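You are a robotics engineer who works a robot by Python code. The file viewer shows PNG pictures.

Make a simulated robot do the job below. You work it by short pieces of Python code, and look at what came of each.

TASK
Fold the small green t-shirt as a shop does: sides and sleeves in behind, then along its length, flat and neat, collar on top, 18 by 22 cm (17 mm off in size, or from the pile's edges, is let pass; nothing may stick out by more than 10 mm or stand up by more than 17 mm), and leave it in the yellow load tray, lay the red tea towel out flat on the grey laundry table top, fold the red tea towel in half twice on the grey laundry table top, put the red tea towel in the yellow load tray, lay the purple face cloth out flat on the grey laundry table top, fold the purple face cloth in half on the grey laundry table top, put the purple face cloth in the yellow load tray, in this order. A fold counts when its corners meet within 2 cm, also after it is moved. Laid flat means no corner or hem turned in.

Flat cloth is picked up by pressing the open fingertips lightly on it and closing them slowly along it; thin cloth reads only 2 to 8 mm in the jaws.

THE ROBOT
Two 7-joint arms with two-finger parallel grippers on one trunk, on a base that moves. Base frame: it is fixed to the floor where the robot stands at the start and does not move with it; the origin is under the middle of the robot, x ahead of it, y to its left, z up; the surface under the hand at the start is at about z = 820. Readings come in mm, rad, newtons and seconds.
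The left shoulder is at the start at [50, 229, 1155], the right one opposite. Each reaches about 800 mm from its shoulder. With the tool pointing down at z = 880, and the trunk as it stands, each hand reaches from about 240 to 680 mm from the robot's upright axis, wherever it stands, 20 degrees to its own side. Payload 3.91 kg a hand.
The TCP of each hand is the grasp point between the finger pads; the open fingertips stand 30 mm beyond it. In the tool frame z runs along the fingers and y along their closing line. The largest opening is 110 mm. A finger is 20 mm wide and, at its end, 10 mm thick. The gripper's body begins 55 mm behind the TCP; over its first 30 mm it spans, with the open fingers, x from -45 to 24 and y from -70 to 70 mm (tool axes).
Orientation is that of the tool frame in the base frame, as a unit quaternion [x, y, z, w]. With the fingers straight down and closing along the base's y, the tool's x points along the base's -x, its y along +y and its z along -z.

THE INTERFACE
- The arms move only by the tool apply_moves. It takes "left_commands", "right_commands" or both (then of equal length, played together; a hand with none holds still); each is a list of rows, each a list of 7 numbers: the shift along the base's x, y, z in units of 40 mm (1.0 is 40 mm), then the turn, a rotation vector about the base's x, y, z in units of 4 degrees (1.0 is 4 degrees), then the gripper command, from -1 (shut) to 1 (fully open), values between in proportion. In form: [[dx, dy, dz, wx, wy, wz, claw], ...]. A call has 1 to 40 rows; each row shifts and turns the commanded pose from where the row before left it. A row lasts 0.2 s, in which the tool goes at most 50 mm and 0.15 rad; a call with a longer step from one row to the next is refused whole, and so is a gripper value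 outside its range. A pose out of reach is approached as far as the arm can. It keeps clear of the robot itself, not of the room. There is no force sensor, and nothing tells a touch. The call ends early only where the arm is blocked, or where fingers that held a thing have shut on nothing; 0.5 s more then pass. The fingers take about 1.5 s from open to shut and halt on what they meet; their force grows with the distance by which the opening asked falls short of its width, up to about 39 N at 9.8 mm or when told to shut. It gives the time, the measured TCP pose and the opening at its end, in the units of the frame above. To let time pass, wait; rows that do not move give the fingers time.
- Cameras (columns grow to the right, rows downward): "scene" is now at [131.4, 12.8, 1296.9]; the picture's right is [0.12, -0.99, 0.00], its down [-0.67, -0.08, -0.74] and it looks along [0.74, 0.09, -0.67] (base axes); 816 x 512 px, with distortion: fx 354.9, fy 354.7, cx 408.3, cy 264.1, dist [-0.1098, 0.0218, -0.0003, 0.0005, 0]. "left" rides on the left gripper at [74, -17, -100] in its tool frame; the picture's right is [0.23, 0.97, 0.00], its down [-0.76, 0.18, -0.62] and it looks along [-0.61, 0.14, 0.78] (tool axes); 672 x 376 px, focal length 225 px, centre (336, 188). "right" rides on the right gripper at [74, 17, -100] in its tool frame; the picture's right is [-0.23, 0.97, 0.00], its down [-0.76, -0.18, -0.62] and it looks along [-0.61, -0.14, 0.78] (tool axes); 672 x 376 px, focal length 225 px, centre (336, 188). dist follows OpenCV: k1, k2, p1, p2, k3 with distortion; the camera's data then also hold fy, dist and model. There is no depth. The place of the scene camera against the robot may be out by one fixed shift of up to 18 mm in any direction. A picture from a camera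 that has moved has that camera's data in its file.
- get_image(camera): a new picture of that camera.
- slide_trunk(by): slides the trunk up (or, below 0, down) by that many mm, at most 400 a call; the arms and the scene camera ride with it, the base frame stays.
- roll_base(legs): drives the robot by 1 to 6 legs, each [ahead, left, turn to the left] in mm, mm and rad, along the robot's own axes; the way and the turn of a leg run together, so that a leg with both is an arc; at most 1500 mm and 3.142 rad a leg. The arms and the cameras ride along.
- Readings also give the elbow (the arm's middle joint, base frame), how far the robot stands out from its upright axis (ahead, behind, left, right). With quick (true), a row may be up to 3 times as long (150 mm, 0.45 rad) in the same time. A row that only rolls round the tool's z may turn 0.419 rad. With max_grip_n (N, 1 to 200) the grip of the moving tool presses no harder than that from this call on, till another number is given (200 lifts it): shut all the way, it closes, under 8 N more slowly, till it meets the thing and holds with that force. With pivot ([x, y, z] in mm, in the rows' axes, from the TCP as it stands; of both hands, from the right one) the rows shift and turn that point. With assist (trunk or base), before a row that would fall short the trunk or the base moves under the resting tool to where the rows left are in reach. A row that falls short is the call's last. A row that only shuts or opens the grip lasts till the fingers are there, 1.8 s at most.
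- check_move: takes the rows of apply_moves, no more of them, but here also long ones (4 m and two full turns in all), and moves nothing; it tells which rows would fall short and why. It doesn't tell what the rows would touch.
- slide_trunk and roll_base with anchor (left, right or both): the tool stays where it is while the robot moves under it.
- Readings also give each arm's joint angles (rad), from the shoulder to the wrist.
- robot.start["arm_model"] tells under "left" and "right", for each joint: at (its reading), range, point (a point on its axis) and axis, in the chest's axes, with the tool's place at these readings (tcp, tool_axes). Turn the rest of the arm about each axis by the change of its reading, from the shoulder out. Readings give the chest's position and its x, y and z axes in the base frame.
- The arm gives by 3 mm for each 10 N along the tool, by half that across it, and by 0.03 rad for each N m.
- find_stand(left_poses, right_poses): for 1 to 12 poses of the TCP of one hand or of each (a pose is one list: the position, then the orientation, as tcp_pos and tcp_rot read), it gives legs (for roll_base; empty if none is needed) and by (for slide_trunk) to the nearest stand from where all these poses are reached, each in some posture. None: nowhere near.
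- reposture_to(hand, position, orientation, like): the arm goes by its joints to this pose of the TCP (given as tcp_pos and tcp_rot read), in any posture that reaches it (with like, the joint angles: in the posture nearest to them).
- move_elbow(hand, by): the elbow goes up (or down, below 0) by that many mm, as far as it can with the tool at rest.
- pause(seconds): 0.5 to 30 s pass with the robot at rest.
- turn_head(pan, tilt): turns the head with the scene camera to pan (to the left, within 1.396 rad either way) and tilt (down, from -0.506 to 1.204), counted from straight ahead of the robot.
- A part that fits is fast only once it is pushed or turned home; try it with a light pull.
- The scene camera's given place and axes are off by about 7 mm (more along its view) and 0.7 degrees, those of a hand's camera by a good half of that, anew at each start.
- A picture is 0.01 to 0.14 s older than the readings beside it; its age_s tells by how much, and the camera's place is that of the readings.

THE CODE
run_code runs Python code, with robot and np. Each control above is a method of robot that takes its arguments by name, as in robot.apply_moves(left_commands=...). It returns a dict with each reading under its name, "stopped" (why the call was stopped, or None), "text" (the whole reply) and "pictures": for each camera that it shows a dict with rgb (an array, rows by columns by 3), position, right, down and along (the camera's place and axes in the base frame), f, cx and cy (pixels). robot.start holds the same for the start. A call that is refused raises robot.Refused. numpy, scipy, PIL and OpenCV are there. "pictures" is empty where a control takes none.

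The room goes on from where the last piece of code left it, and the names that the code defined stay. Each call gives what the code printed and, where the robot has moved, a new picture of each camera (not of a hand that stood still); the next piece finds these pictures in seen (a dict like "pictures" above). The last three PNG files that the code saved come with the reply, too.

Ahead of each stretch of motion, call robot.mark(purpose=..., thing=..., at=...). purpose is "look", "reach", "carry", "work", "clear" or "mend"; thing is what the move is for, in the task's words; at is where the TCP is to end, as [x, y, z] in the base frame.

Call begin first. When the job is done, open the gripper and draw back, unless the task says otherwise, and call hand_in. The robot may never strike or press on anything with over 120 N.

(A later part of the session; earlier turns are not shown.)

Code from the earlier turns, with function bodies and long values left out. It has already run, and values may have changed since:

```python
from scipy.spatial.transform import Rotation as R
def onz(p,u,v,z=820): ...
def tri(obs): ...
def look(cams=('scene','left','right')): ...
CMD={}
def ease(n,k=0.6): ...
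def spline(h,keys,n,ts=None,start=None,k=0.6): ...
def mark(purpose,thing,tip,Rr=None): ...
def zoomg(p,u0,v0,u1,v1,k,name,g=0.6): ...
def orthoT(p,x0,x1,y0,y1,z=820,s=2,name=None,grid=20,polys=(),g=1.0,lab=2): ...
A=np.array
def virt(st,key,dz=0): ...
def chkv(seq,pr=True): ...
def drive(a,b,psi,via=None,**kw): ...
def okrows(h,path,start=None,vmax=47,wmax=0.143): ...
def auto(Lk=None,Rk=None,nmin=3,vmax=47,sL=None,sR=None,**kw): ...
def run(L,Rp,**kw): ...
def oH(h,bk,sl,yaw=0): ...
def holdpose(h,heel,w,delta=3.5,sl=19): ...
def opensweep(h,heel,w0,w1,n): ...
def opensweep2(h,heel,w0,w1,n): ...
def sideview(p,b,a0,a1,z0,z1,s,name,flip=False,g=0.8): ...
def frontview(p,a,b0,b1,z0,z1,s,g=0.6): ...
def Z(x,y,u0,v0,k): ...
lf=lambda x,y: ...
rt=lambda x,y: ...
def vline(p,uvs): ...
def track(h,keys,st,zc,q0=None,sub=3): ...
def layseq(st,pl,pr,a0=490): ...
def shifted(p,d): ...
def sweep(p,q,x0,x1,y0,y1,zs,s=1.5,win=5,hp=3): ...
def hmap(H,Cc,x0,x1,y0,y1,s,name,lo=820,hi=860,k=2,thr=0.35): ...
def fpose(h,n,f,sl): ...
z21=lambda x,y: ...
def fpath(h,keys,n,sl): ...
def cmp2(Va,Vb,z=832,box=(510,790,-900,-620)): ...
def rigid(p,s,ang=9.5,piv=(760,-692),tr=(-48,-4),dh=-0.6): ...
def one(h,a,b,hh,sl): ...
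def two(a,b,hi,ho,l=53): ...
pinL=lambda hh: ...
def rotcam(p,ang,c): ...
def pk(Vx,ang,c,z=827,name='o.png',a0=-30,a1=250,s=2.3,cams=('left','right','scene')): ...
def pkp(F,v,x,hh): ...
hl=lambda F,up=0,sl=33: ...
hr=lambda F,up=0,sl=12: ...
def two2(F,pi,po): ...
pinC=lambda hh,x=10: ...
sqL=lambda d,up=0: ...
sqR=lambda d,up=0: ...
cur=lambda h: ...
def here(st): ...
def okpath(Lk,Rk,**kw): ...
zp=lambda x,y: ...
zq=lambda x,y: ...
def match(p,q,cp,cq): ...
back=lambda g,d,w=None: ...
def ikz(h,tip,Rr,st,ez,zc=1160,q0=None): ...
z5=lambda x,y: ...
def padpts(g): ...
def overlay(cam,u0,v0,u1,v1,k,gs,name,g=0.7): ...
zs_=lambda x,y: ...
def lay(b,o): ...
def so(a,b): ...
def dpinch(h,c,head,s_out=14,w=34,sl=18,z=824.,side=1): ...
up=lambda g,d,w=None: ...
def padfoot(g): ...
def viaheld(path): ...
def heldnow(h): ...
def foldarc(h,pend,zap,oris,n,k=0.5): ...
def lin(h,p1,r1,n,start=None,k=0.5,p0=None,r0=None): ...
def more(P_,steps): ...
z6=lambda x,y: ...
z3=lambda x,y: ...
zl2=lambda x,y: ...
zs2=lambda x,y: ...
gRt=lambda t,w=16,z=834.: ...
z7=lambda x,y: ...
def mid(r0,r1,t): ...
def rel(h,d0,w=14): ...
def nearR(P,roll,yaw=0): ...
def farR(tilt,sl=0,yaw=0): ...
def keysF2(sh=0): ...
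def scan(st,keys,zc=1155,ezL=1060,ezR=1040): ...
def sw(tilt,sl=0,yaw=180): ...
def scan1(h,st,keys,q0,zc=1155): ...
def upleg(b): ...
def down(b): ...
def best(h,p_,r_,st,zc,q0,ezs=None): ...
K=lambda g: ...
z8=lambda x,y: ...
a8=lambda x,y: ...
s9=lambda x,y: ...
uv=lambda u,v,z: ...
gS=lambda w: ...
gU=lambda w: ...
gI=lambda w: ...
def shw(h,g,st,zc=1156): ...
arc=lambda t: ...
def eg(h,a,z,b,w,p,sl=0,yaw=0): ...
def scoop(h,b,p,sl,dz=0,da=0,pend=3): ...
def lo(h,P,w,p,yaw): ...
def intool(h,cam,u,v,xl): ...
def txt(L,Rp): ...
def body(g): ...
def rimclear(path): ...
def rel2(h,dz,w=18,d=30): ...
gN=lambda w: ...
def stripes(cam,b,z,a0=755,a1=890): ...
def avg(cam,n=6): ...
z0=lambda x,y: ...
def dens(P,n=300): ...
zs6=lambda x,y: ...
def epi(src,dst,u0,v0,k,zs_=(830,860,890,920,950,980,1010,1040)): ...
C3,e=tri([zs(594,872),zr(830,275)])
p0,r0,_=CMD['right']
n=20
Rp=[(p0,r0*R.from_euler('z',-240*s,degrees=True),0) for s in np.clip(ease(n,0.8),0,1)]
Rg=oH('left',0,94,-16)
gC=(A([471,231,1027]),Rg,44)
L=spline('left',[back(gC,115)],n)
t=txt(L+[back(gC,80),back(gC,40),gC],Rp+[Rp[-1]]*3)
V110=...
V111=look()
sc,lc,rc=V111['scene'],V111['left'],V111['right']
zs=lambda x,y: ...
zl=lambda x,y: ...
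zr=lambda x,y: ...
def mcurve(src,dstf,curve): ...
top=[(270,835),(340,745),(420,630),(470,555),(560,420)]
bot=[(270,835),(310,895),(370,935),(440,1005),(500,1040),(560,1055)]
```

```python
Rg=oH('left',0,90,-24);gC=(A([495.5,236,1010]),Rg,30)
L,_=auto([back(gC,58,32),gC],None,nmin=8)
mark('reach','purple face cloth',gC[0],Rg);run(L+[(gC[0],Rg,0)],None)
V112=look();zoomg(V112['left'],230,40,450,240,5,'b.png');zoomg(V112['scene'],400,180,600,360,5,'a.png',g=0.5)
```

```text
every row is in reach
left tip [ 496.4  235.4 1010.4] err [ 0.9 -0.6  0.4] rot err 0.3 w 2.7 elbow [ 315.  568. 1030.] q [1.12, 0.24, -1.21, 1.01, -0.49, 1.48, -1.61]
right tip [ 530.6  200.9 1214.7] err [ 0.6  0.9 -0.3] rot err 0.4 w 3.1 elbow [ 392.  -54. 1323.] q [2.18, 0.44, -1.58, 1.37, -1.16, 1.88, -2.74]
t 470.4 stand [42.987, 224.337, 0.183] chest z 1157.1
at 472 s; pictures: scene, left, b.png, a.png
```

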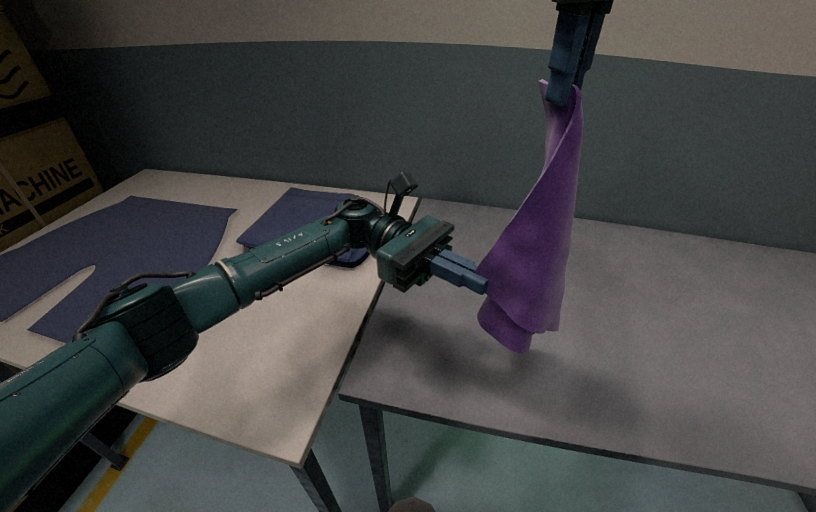

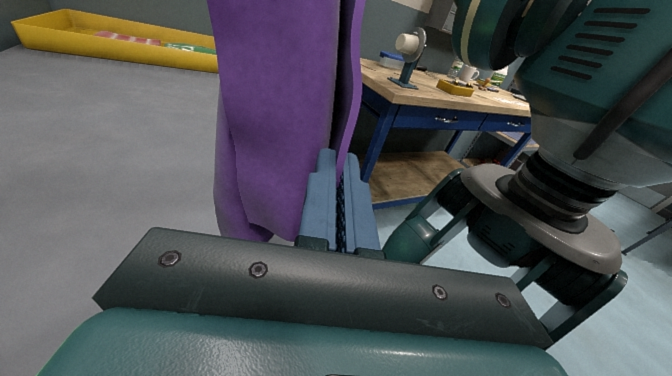

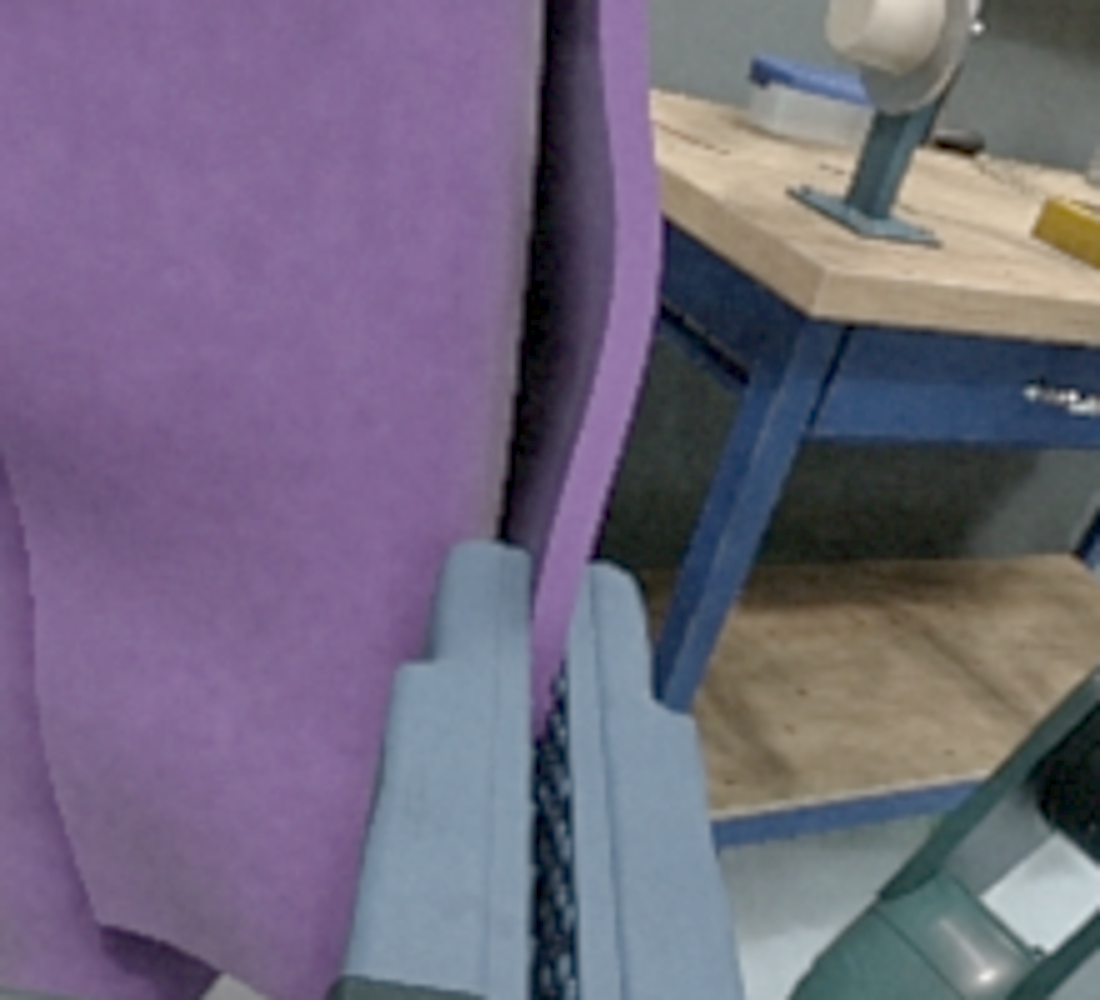

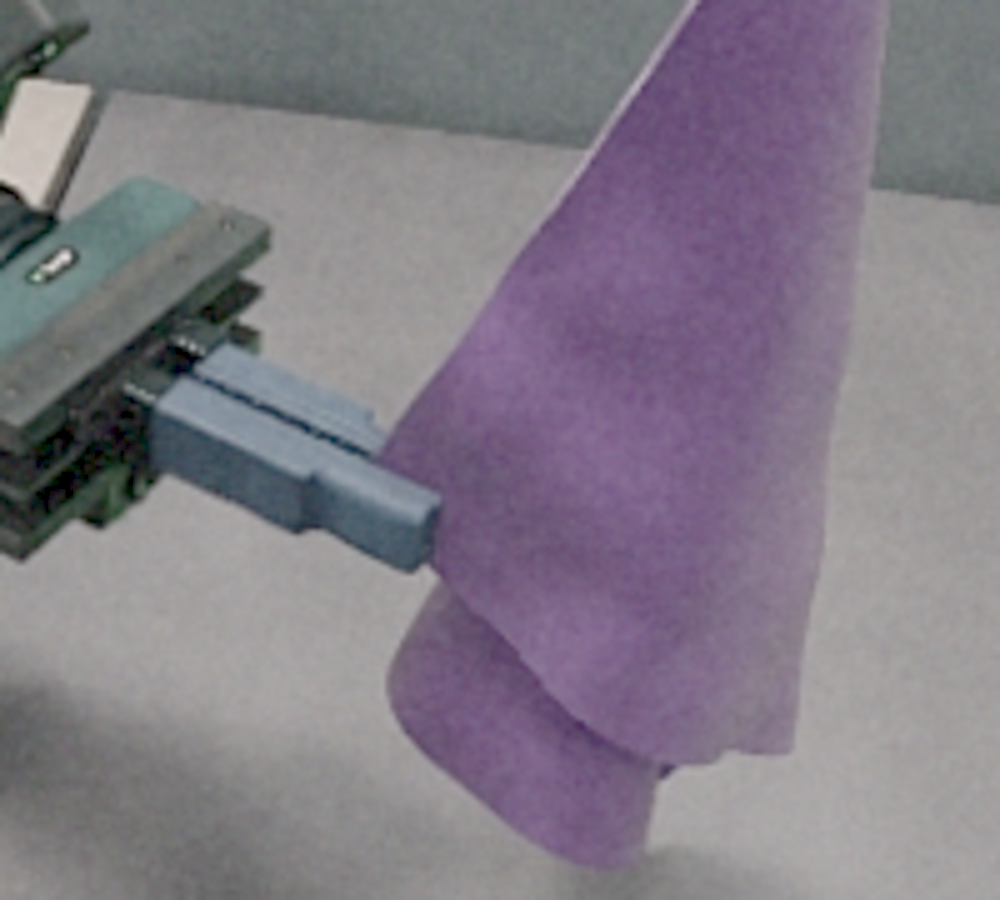

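```python
stF=(-10,190,0)
print(chkv([(stF,(A([750,305,1130]),oH('left',-60,21,0),0),(A([750,70,1135]),oH('right',-62,0,0),0)),(stF,(A([600,305,960]),oH('left',-50,21,0),0),(A([600,70,965]),oH('right',-52,0,0),0)),(stF,(A([460,305,835]),oH('left',-45,0,-21),0),(A([460,70,838]),oH('right',-45,0,0),0)),(stF,(A([420,305,815]),oH('left',-50,0,-30),0),(A([420,70,815]),oH('right',-50,0,30),0))],pr=False)[:400])
mark('carry','purple face cloth',[440,115,1010],CMD['left'][1])
r=drive(*stF);CMD['left'][2]=0;CMD['right'][2]=0
```

```text
left hand would fall short: row 4 (row 4: joint 5 at its end (1 is at the shoulder); short by 42.0 mm and 0.175 rad; another posture of the arm reaches the last pose; with assist the robot looks for a place from which the rows are in reach)
right hand would fall short: row 4 (row 4: joint 3, 5 at its end (1 is at the shoulder); short by 37.0 mm and 0.401 rad; another posture of the arm reaches the
left tip [ 437.2  118.4 1010.2] err [0. 0. 0.] rot err 0.0 w 2.7 elbow [ 319.  479. 1030.] q [1.12, 0.24, -1.21, 1.01, -0.49, 1.47, -1.61]
right tip [ 464.2   77.4 1215.1] err [0. 0. 0.] rot err 0.0 w 2.9 elbow [ 283. -148. 1323.] q [2.18, 0.44, -1.57, 1.37, -1.16, 1.88, -2.75]
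t 473.0 stand [-5.119, 194.135, 0.01] chest z 1157.2
at 473 s; pictures: scene, right, left
```

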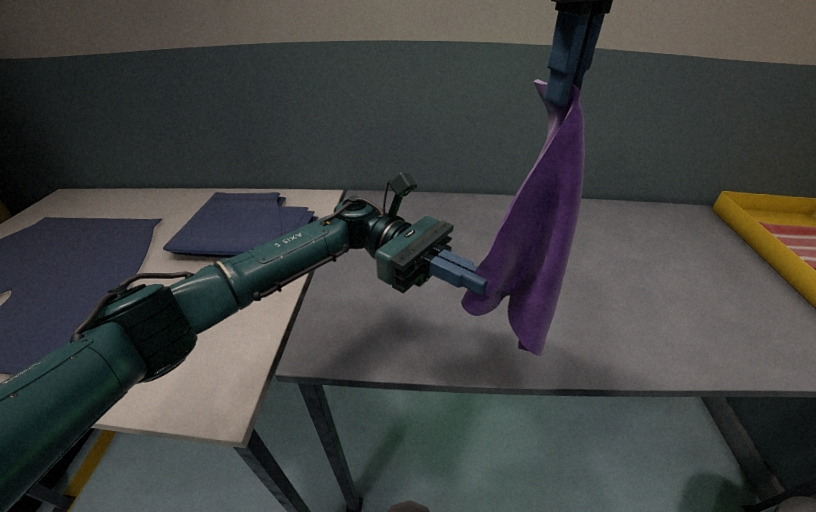

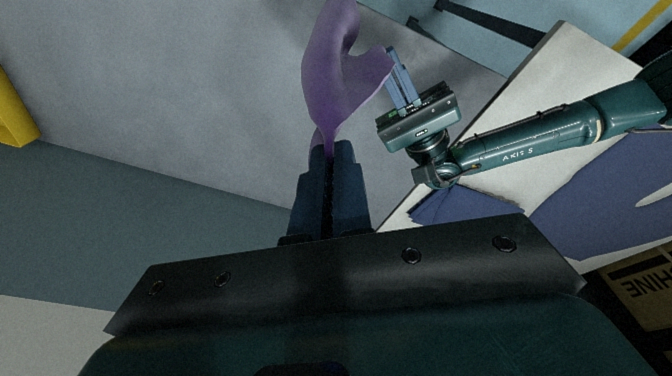

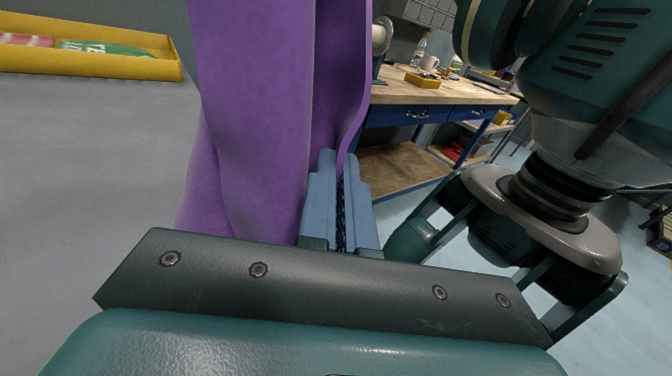

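```python
from scipy.spatial.transform import Slerp
pL0,rL0,_=CMD['left'];pR0,rR0,_=CMD['right']
sL1=(A([640,294,1141]),oH('left',-25,21,0),0);sR1=(A([640,70,1150]),oH('right',-25,0,0),0)
n=22;ss=np.clip(ease(n,0.6),0,1);d0=pL0-pR0;d1=sL1[0]-sR1[0];m0=(pL0+pR0)/2;m1=(sL1[0]+sR1[0])/2
rv=np.cross(d0,d1);rv*=np.arccos(d0@d1/np.linalg.norm(d0)/np.linalg.norm(d1))/np.linalg.norm(rv)
L=[];Rp=[]
for s in ss:
    ln=np.interp(s,[0,.25,.8,1],[np.linalg.norm(d0),206,212,np.linalg.norm(d1)])
    d=R.from_rotvec(rv*s).apply(d0)/np.linalg.norm(d0)*ln;m=m0+(m1-m0)*s+[0,0,12*np.sin(np.pi*s)]
    L.append((m+d/2,mid(rL0,sL1[1],s),0));Rp.append((m-d/2,mid(rR0,sR1[1],s),0))
print(np.degrees((sR1[1]*rR0.inv()).as_rotvec()),okrows('left',L),okrows('right',Rp),txt(L,Rp))
```

```text
[  34.2  -12.1 -120.2] True True every row is in reach
at 478 s; pictures: scene
```

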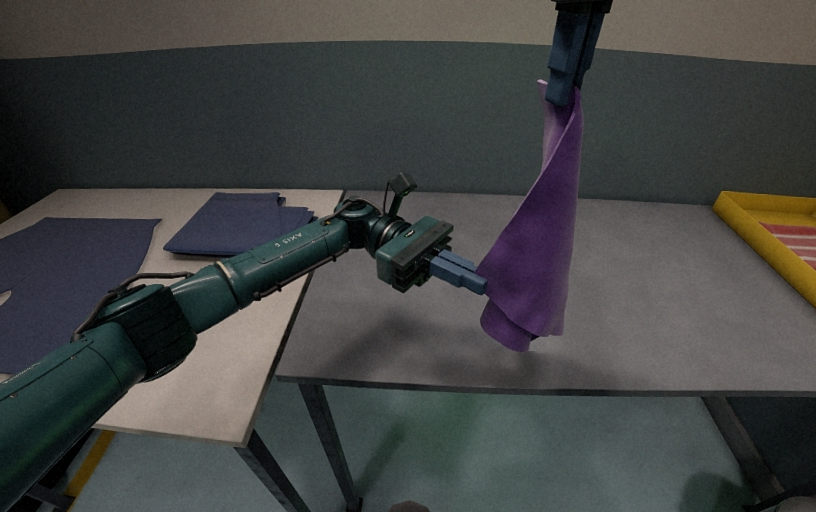

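```python
mark('work','purple face cloth',sL1[0],sL1[1]);run(L,Rp);V113=look()
```

```text
every row is in reach
left tip [ 639.7  294.2 1141.2] err [-0.3  0.2  0.2] rot err 0.2 w 2.7 elbow [ 314.  539. 1250.] q [1.9, 0.44, -1.58, 1.1, -1.33, 1.26, -0.98]
right tip [ 640.1   69.7 1149.4] err [ 0.1 -0.3 -0.6] rot err 0.2 w 3.1 elbow [ 312. -111. 1297.] q [2.07, 0.31, -1.84, 1.05, -1.39, 1.38, -0.85]
t 484.1 stand [-5.34, 193.958, 0.01] chest z 1157.2
at 486 s; pictures: scene, right, left
```

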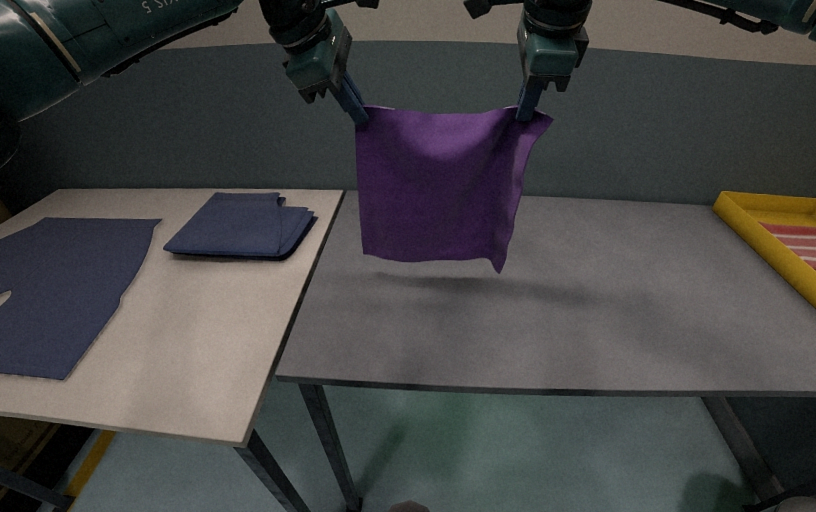

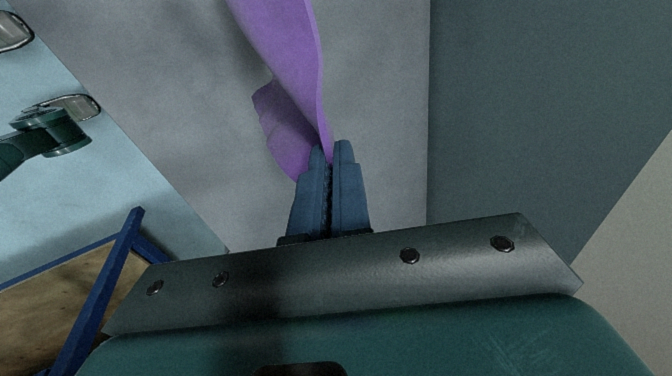

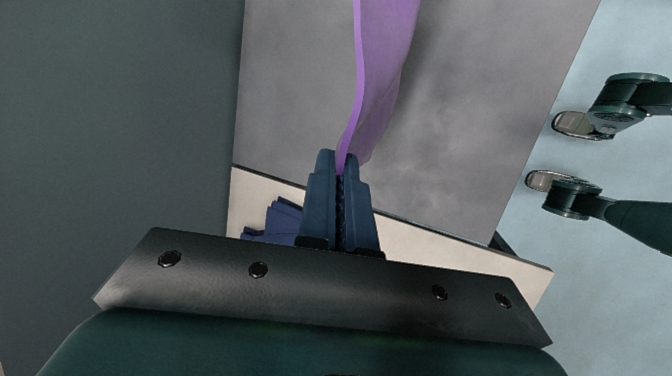

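```python
V114=look();sc,lc,rc=V114['scene'],V114['left'],V114['right']
zoomg(sc,335,90,565,290,5,'a.png',g=0.5);zoomg(rc,210,0,370,200,5,'b.png',g=0.7);zoomg(lc,310,0,440,190,5,'c.png',g=0.7)
```

```text
at 486 s; pictures: a.png, b.png, c.png
```

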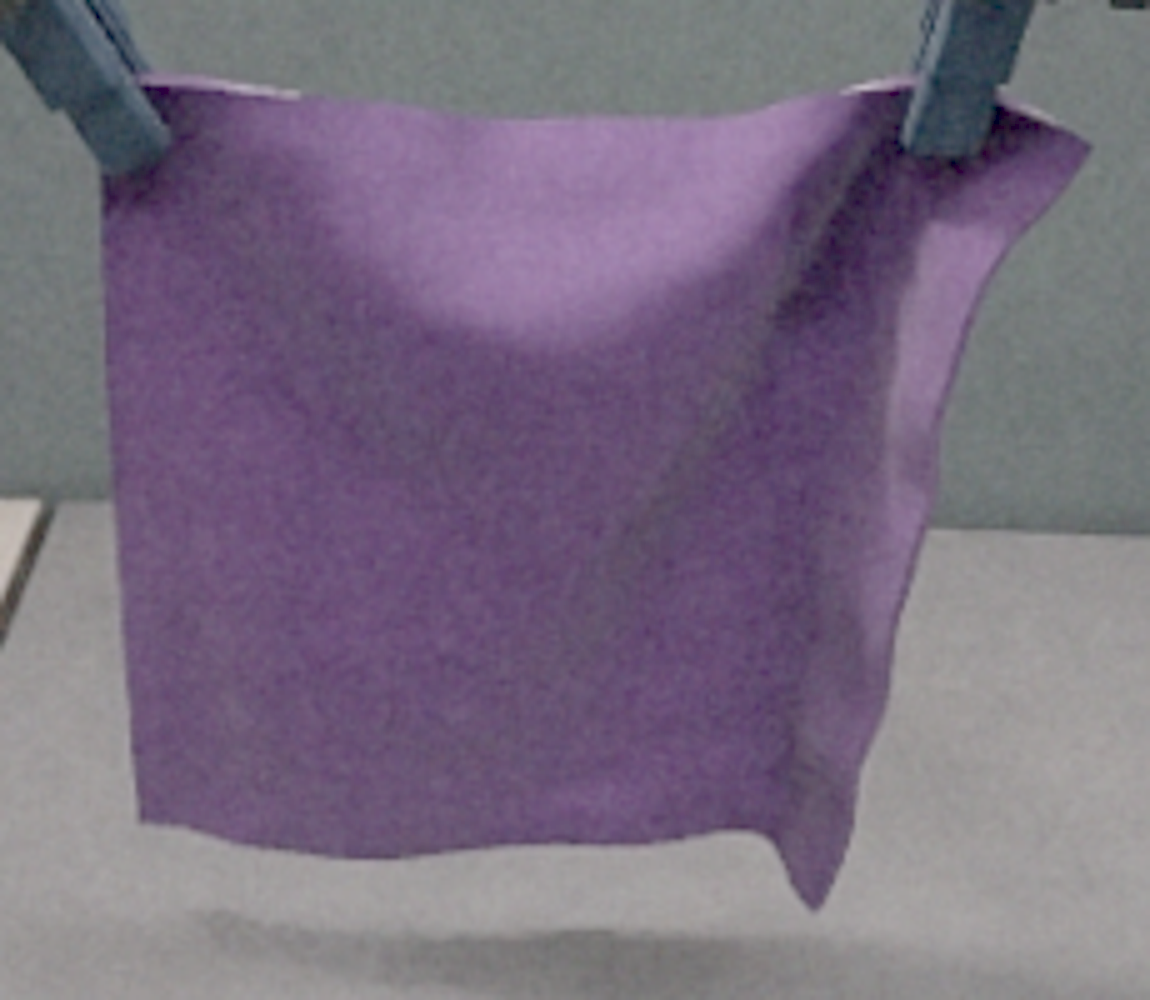

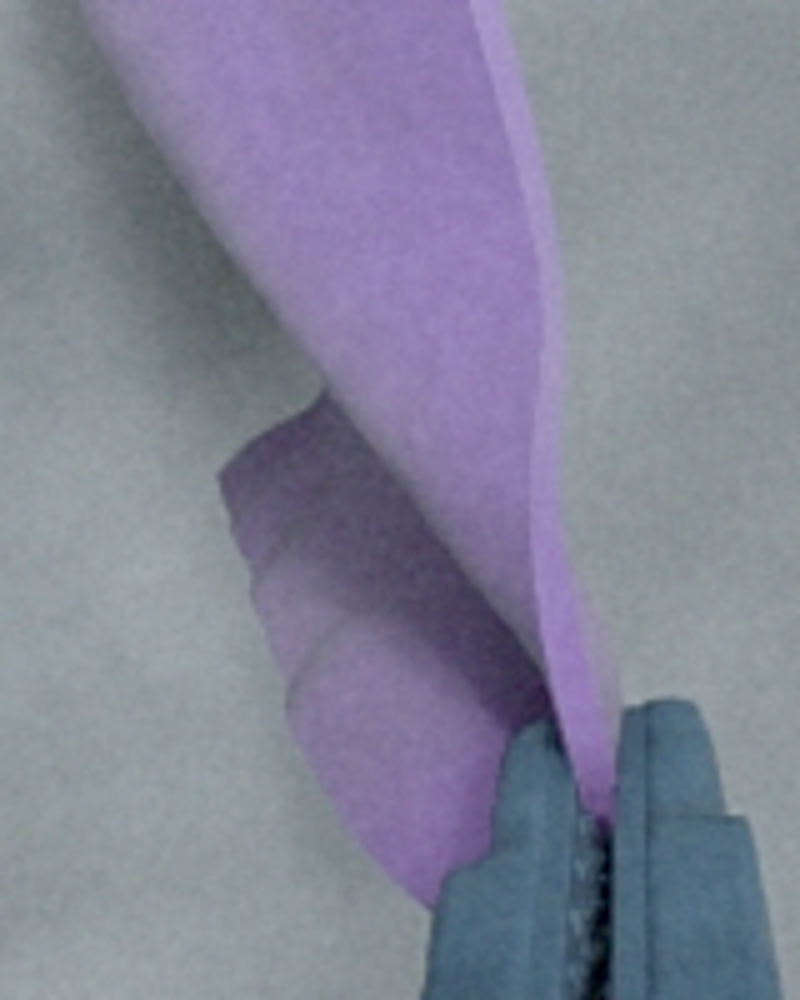

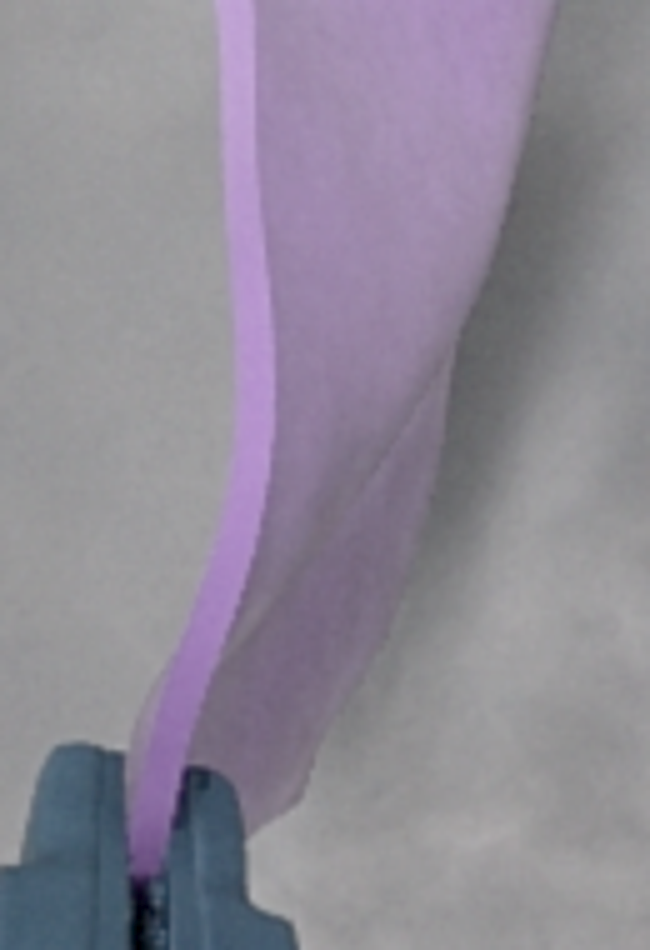

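```python
fL=(A([745,295,1128]),oH('left',-55,21,0),0);fR=(A([748,70,1135]),oH('right',-55,0,24),0)
L,Rp=auto([fL],[fR],nmin=10)
mark('work','purple face cloth',fL[0],fL[1]);run(L,Rp);robot.pause(seconds=1.0)
V115=look();sc,lc,rc=V115['scene'],V115['left'],V115['right']
zoomg(sc,335,80,565,280,5,'a.png',g=0.5);zoomg(rc,100,0,400,250,4,'b.png',g=0.7)
```

```text
every row is in reach
left tip [ 745.6  296.3 1127.7] err [ 0.6  1.3 -0.3] rot err 0.2 w 2.7 elbow [ 326.  536. 1212.] q [1.77, 0.44, -1.63, 1.08, -1.69, 0.7, -1.02]
right tip [ 748.3   71.2 1134.2] err [ 0.3  1.2 -0.8] rot err 0.4 w 2.9 elbow [ 323. -151. 1231.] q [1.84, 0.45, -1.74, 1.04, -1.55, 0.71, -1.3]
t 489.4 stand [-5.329, 194.058, 0.01] chest z 1157.2
at 491 s; pictures: scene, right, left, a.png, b.png
```

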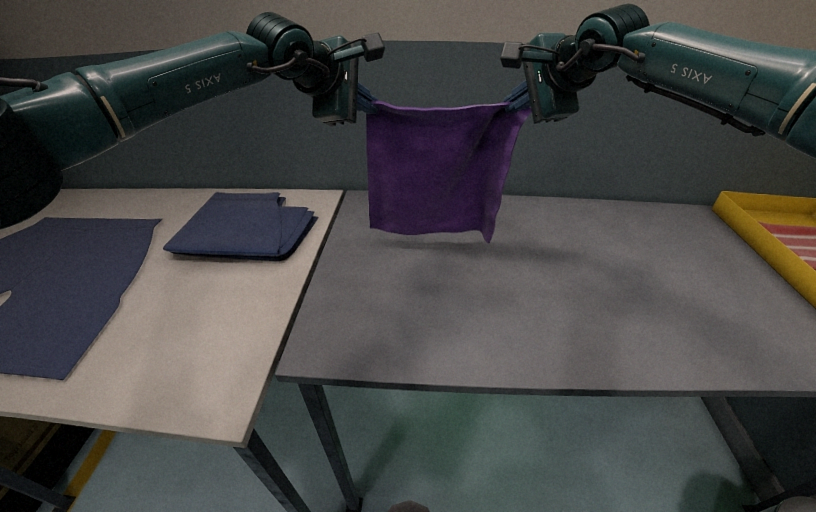

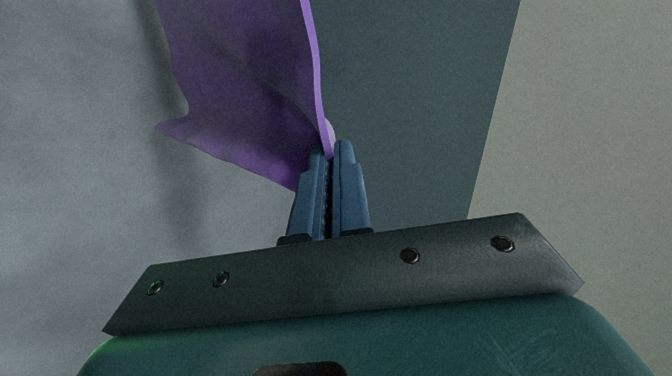

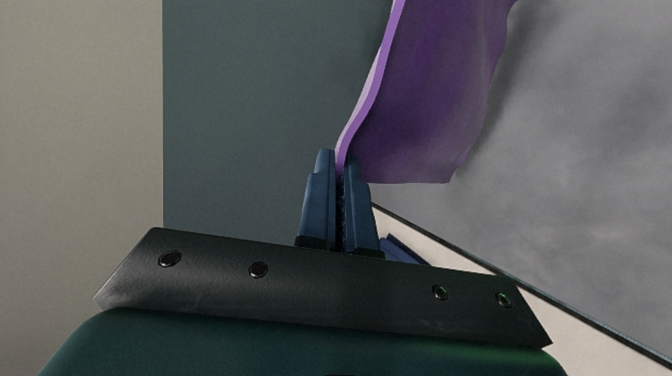

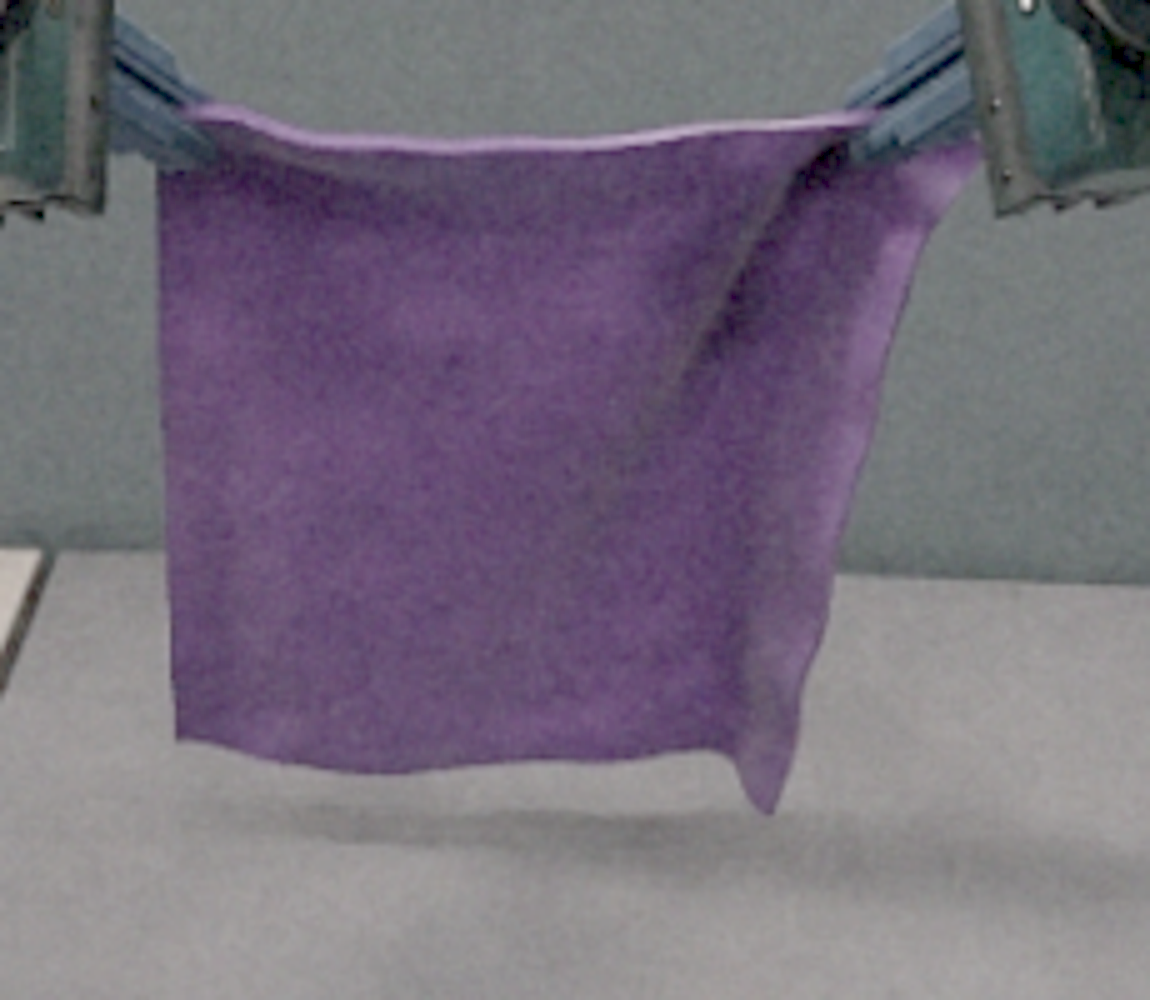

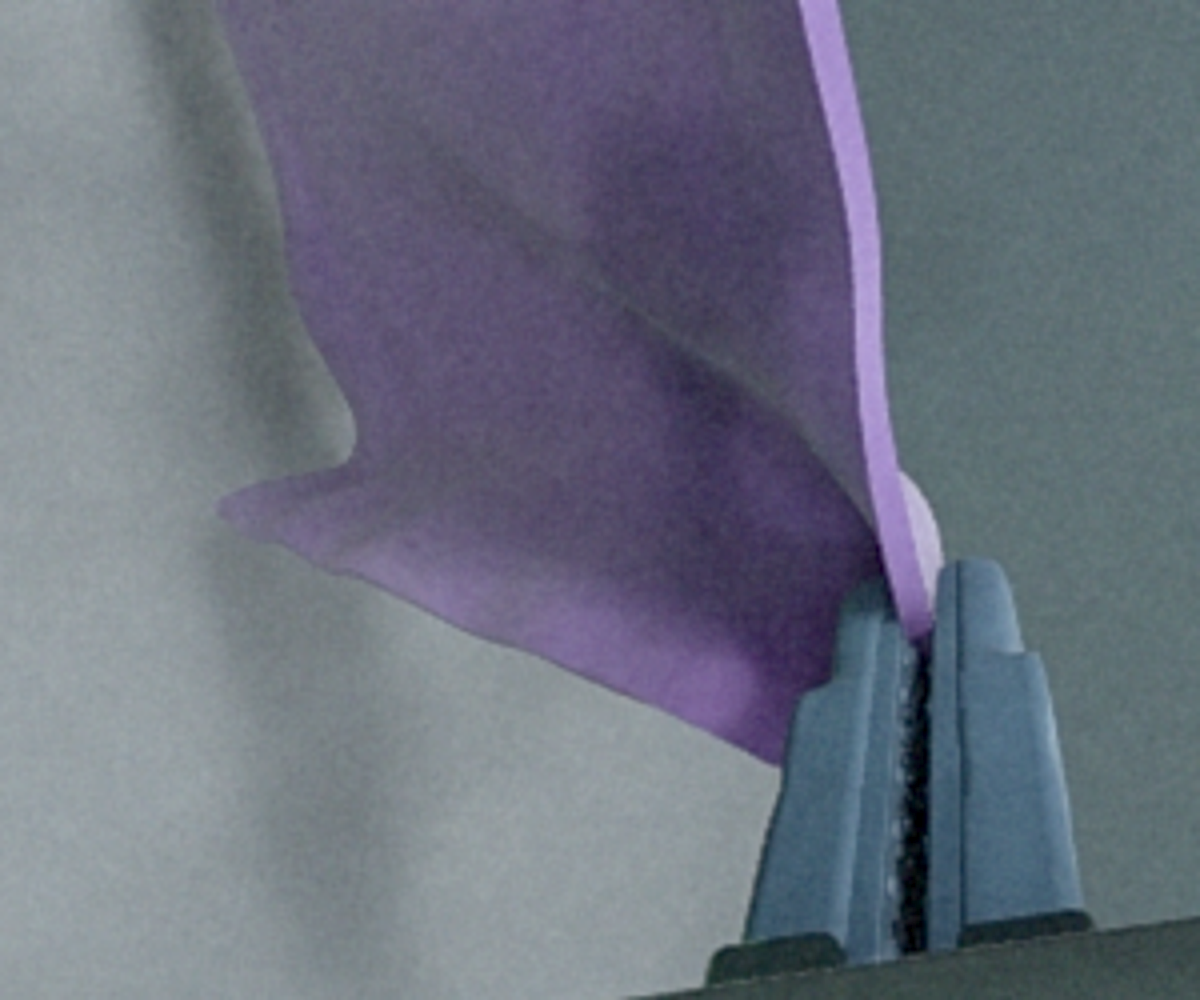

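```python
zs=lambda x,y:(sc,*Z(x,y,335,80,5));zr=lambda x,y:(rc,*Z(x,y,100,0,4))
print('corner',tri([zs(770,815),zr(218,513)]));print('crease',tri([zs(722,748),zr(356,435)]));print('left corner',tri([zs(177,742),(lc,450,184)]))
botc=[(177,742),(250,755),(330,770),(400,773),(520,761),(610,763),(700,749),(725,752),(745,785),(770,815)]
for p in[(215,0),(270,150),(292,280),(340,380),(340,465),(270,483)]: print(mcurve(zr(*p),zs,botc))
side=[(770,815),(792,765),(803,690),(825,620),(835,560),(870,440),(905,300),(930,225)]
for p in[(290,548),(400,600),(520,648),(650,705),(770,763)]: print('side',mcurve(zr(*p),zs,side))
```

```text
corner (array([733.4,  68.9, 858.2]), [array([-1.7, -0.3]), array([0. , 2.9])])
crease (array([774. ,  89.6, 865. ]), [array([-3.2, -0.8]), array([-0.4,  5.3])])
left corner (array([775.3, 324.6, 854.5]), [array([-0.7, -0. ]), array([ 0.3, -1. ])])
(array([766. , 217.7, 849.7]), np.float64(0.2))
(array([771.7, 180.5, 852. ]), np.float64(0.1))
(array([769.1, 143.3, 856.1]), np.float64(0.2))
(array([778.3, 113.8, 854.2]), np.float64(0.3))
(array([769. ,  86.7, 865.1]), np.float64(0.1))
(array([744.7,  82.1, 875. ]), np.float64(0.2))
side (array([754. ,  59.3, 850.5]), np.float64(0.0))
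side (array([741.7,  55.3, 959.4]), np.float64(0.0))
side (array([ 741.6,   50.9, 1018.5]), np.float64(0.1))
side (array([ 736.5,   48.5, 1074.2]), np.float64(0.0))
side (array([ 738.9,   43.2, 1104.8]), np.float64(0.9))
at 491 s; pictures: none, as the robot has not moved
```

```python
eL=(A([463,312,834]),oH('left',-45,0,-21),0);eR=(A([457,85,838]),oH('right',-45,0,0),0)
ks=[(748,255,1102,.08),(735,265,1082,.15),(700,305,1052,.30),(650,320,1008,.46),(560,314,922,.72)]
Lk=[(A([a,b,z]),mid(fL[1],eL[1],t),0) for a,b,z,t in ks]+[eL]
Rk=[(A([a+3-9*t,b-225.5-1.5*t,z+6-2*t]),mid(fR[1],eR[1],t),0) for a,b,z,t in ks]+[eR]
L,Rp=auto(Lk,Rk,nmin=26,ts=[.14,.23,.39,.53,.75,1]);print(len(L),txt(L,Rp))
mark('work','purple face cloth',eL[0],eL[1]);run(L,Rp)
V116=look();orthoT(V116['scene'],400,780,0,400,z=823,s=2.5,g=0.6,name='a.png');
```

```text
26 every row is in reach
every row is in reach
left tip [462.2 312.7 833.7] err [-0.8  0.7 -0.3] rot err 0.3 w 2.7 elbow [ 251.  642. 1095.] q [1.31, 0.85, -1.89, 2.14, -2.84, 0.96, -0.15]
right tip [457.6  86.3 838.1] err [0.6 1.3 0.1] rot err 0.3 w 2.9 elbow [ 314. -187. 1120.] q [1.47, 0.57, -2.08, 2.14, -2.78, 1.36, 0.37]
t 496.6 stand [-5.34, 193.958, 0.01] chest z 1158.2
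at 497 s; pictures: scene, right, left, a.png
```

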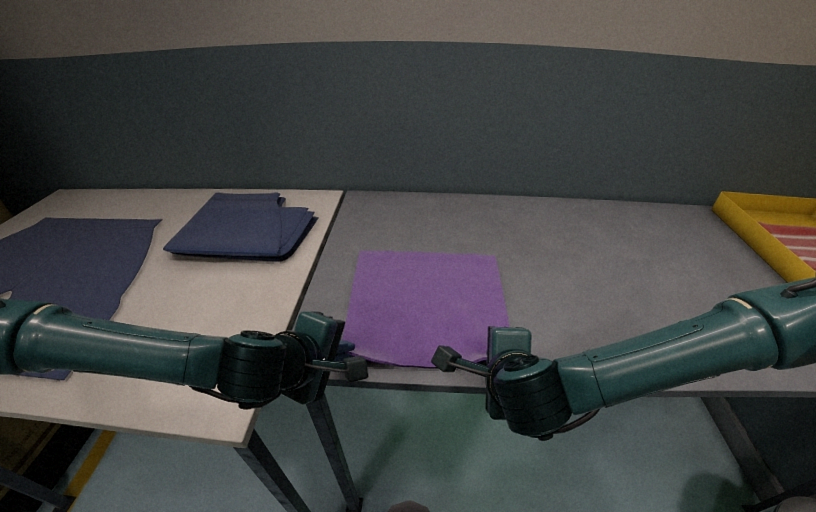

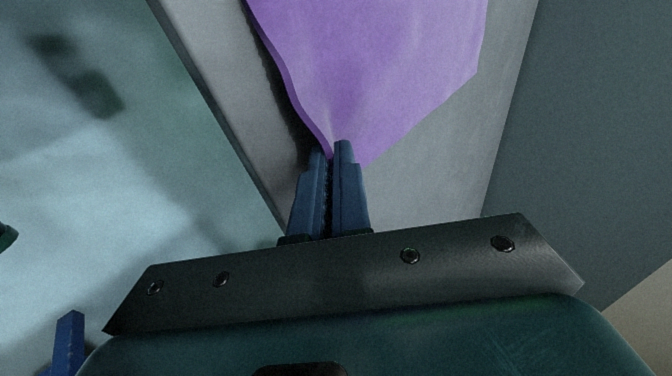

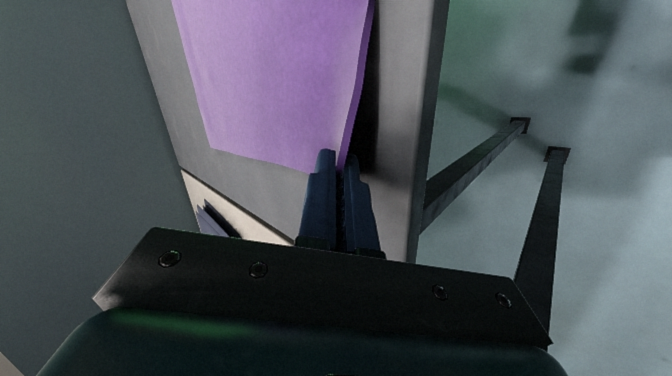

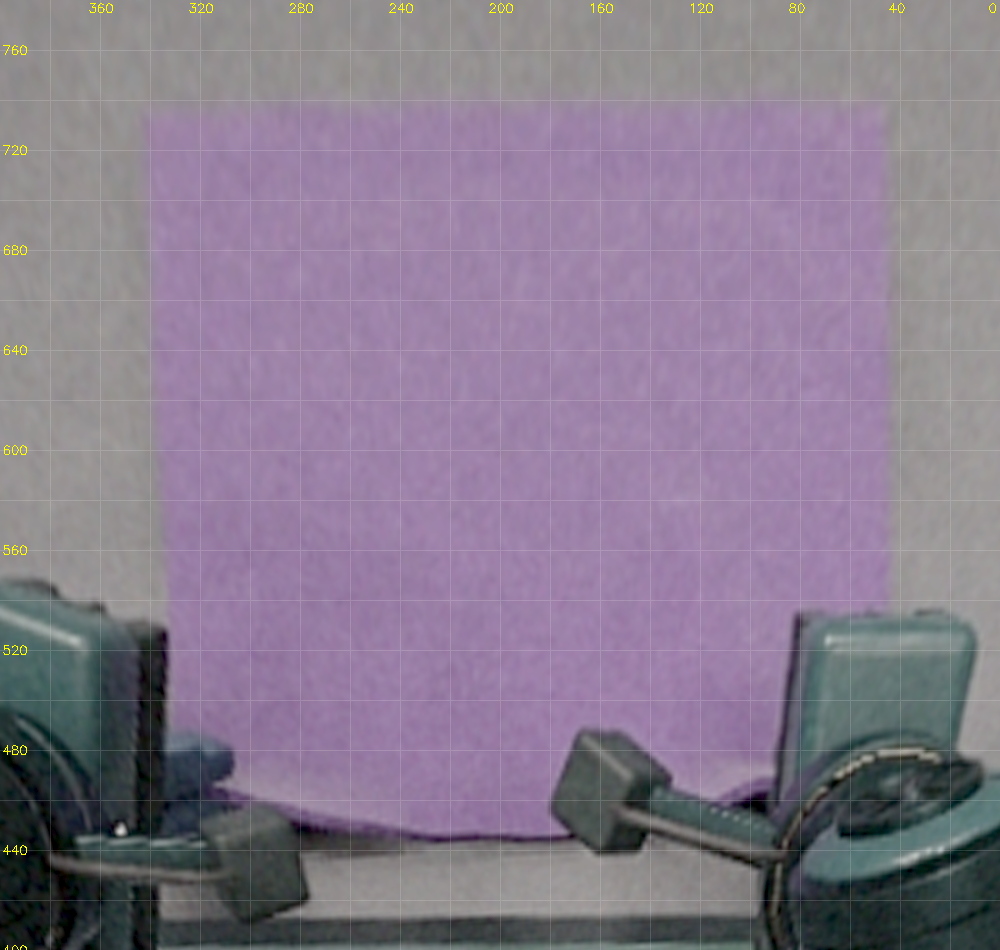

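```python
def rel3(h,r1,pend,w=16,d=30):
    p_,r_,_=CMD[h];f=r_.apply([0,0,1]);hz=A([f[0],f[1],0]);hz/=np.linalg.norm(hz);p1=p_+[0,0,2]
    P=[(p1,r_,w),(p1-hz*6,mid(r_,r1,.06),w),(p1-hz*d*.6,mid(r_,r1,.16),w),(p1-hz*d+[0,0,5],mid(r_,r1,.28),w)]
    return P
RpL=oH('left',-8,8,0);RpR=oH('right',-8,8,0)
pL=(A([492,305,824.]),RpL,13);pR=(A([492,82,826.]),RpR,13)
L=rel3('left',RpL,pL,d=32);Rp=rel3('right',RpR,pR,d=26)
L2,R2=auto([(L[-1][0]+[2,0,28],mid(L[-1][1],RpL,.35),15),up(pL,50)],[(Rp[-1][0]+[2,0,28],mid(Rp[-1][1],RpR,.35),15),up(pR,50)],nmin=6,sL=L[-1],sR=Rp[-1])
mark('clear','purple face cloth',up(pL,50)[0],RpL);ok=run(L+L2,Rp+R2)
if ok: robot.pause(seconds=1.0)
V117=look();orthoT(V117['scene'],400,780,0,400,z=823,s=2.5,g=0.6,name='a.png');
```

```text
every row is in reach
left tip [491.7 304.9 874.2] err [-0.3 -0.1  0.2] rot err 0.3 w 12.6 elbow [ 306.  586. 1150.] q [1.55, 0.61, -1.76, 1.69, -1.67, 1.19, -0.48]
right tip [492.5  83.5 875.6] err [ 0.5  1.5 -0.4] rot err 0.4 w 13.0 elbow [ 312. -195. 1172.] q [1.64, 0.6, -1.88, 1.7, -1.61, 1.11, -0.47]
t 499.3 stand [-5.34, 193.958, 0.01] chest z 1159.3
at 500 s; pictures: scene, right, left, a.png
```

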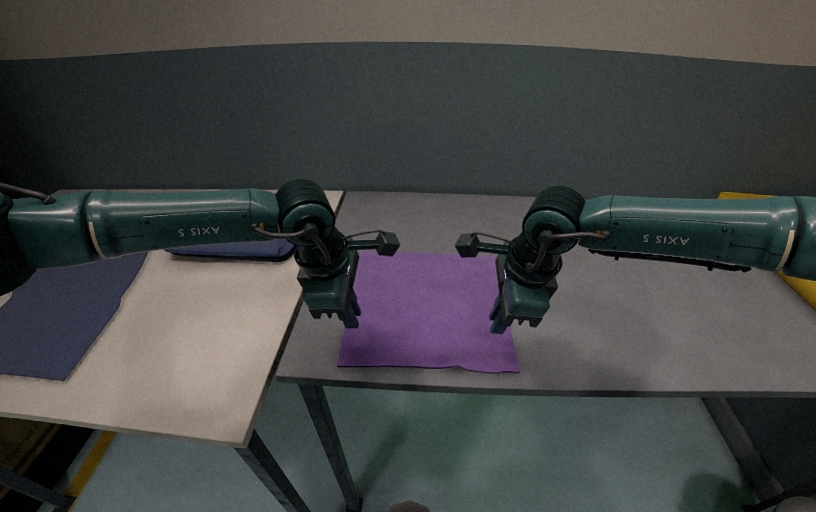

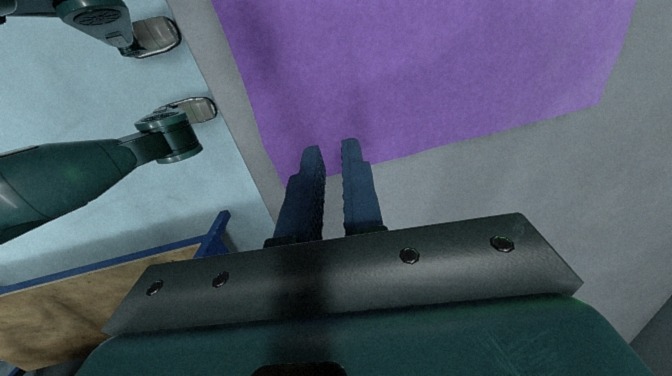

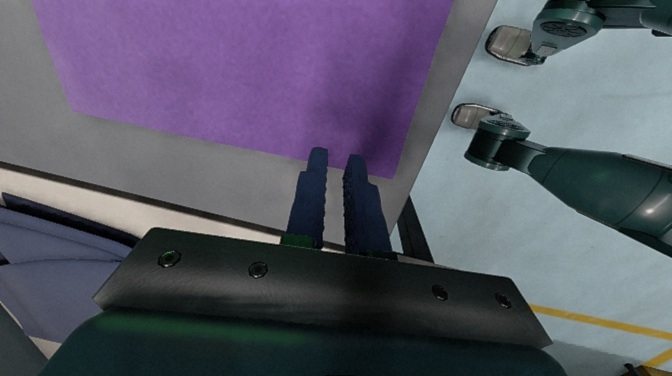

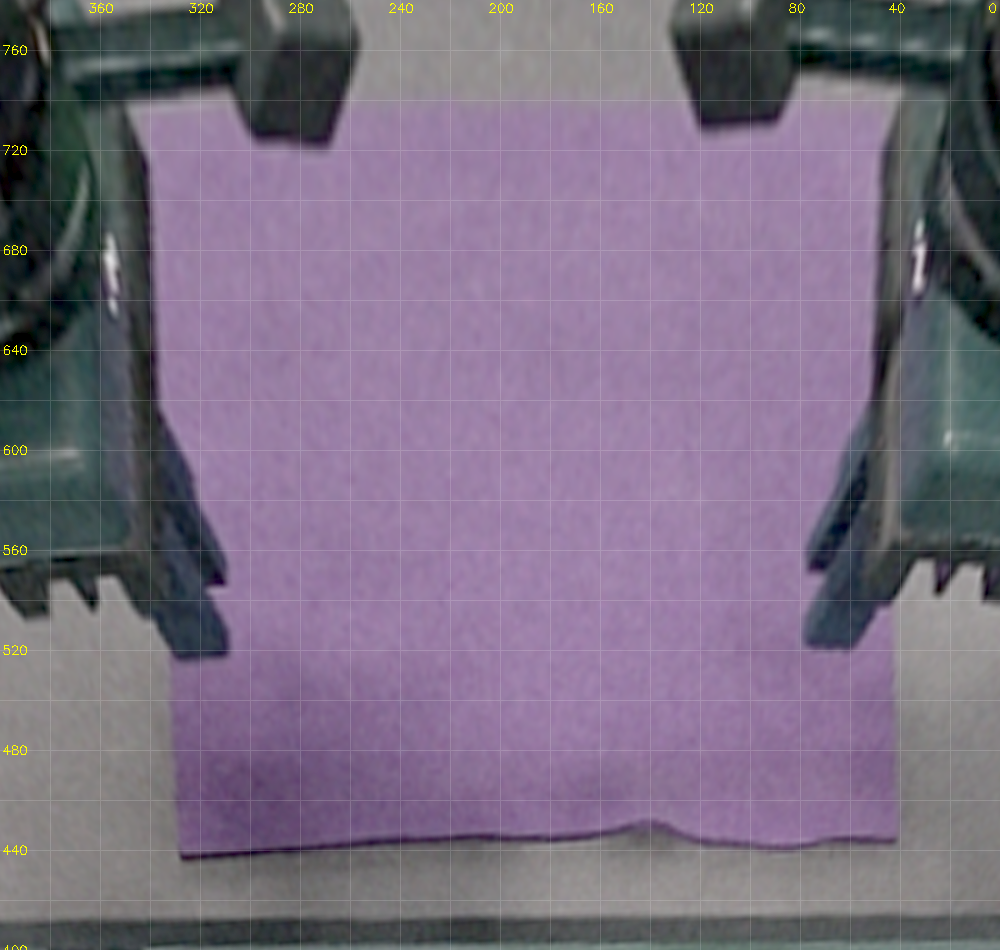

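```python
RpL=oH('left',0,8,0);RpR=oH('right',0,8,0)
qL=(A([464,305,822.8]),RpL,13);qR=(A([464,80,825.3]),RpR,13)
L,Rp=auto([up(qL,14),qL],[up(qR,14),qR],nmin=6)
sh=lambda g,d:(g[0]+A(d,float),g[1],g[2])
L+=[sh(qL,[0,y,z]) for y,z in[(1,0),(2.5,0),(4,0),(5,3),(5,14)]];Rp+=[sh(qR,[0,-y,z]) for y,z in[(1,0),(2.5,0),(4,0),(5,3),(5,14)]]
pL=(A([497,305,822.6]),RpL,13);pR=(A([497,75,824.8]),RpR,13)
L2,R2=auto([up(pL,34)],[up(pR,34)],nmin=3,sL=L[-1],sR=Rp[-1])
mark('work','purple face cloth',sh(qL,[0,4,0])[0],RpL);run(L+L2,Rp+R2);robot.pause(seconds=1.0)
V118=look();orthoT(V118['scene'],400,780,0,400,z=823,s=2.5,g=0.6,name='a.png');
```

```text
every row is in reach
left tip [496.4 305.6 856.5] err [-0.6  0.6 -0.1] rot err 0.1 w 12.6 elbow [ 315.  568. 1136.] q [1.5, 0.55, -1.73, 1.52, -1.54, 1.25, -0.62]
right tip [497.7  75.2 858.3] err [ 0.7  0.2 -0.5] rot err 0.2 w 13.0 elbow [ 319. -183. 1156.] q [1.58, 0.56, -1.84, 1.53, -1.48, 1.19, -0.62]
t 504.1 stand [-5.34, 193.958, 0.01] chest z 1159.3
at 505 s; pictures: scene, right, left, a.png
```

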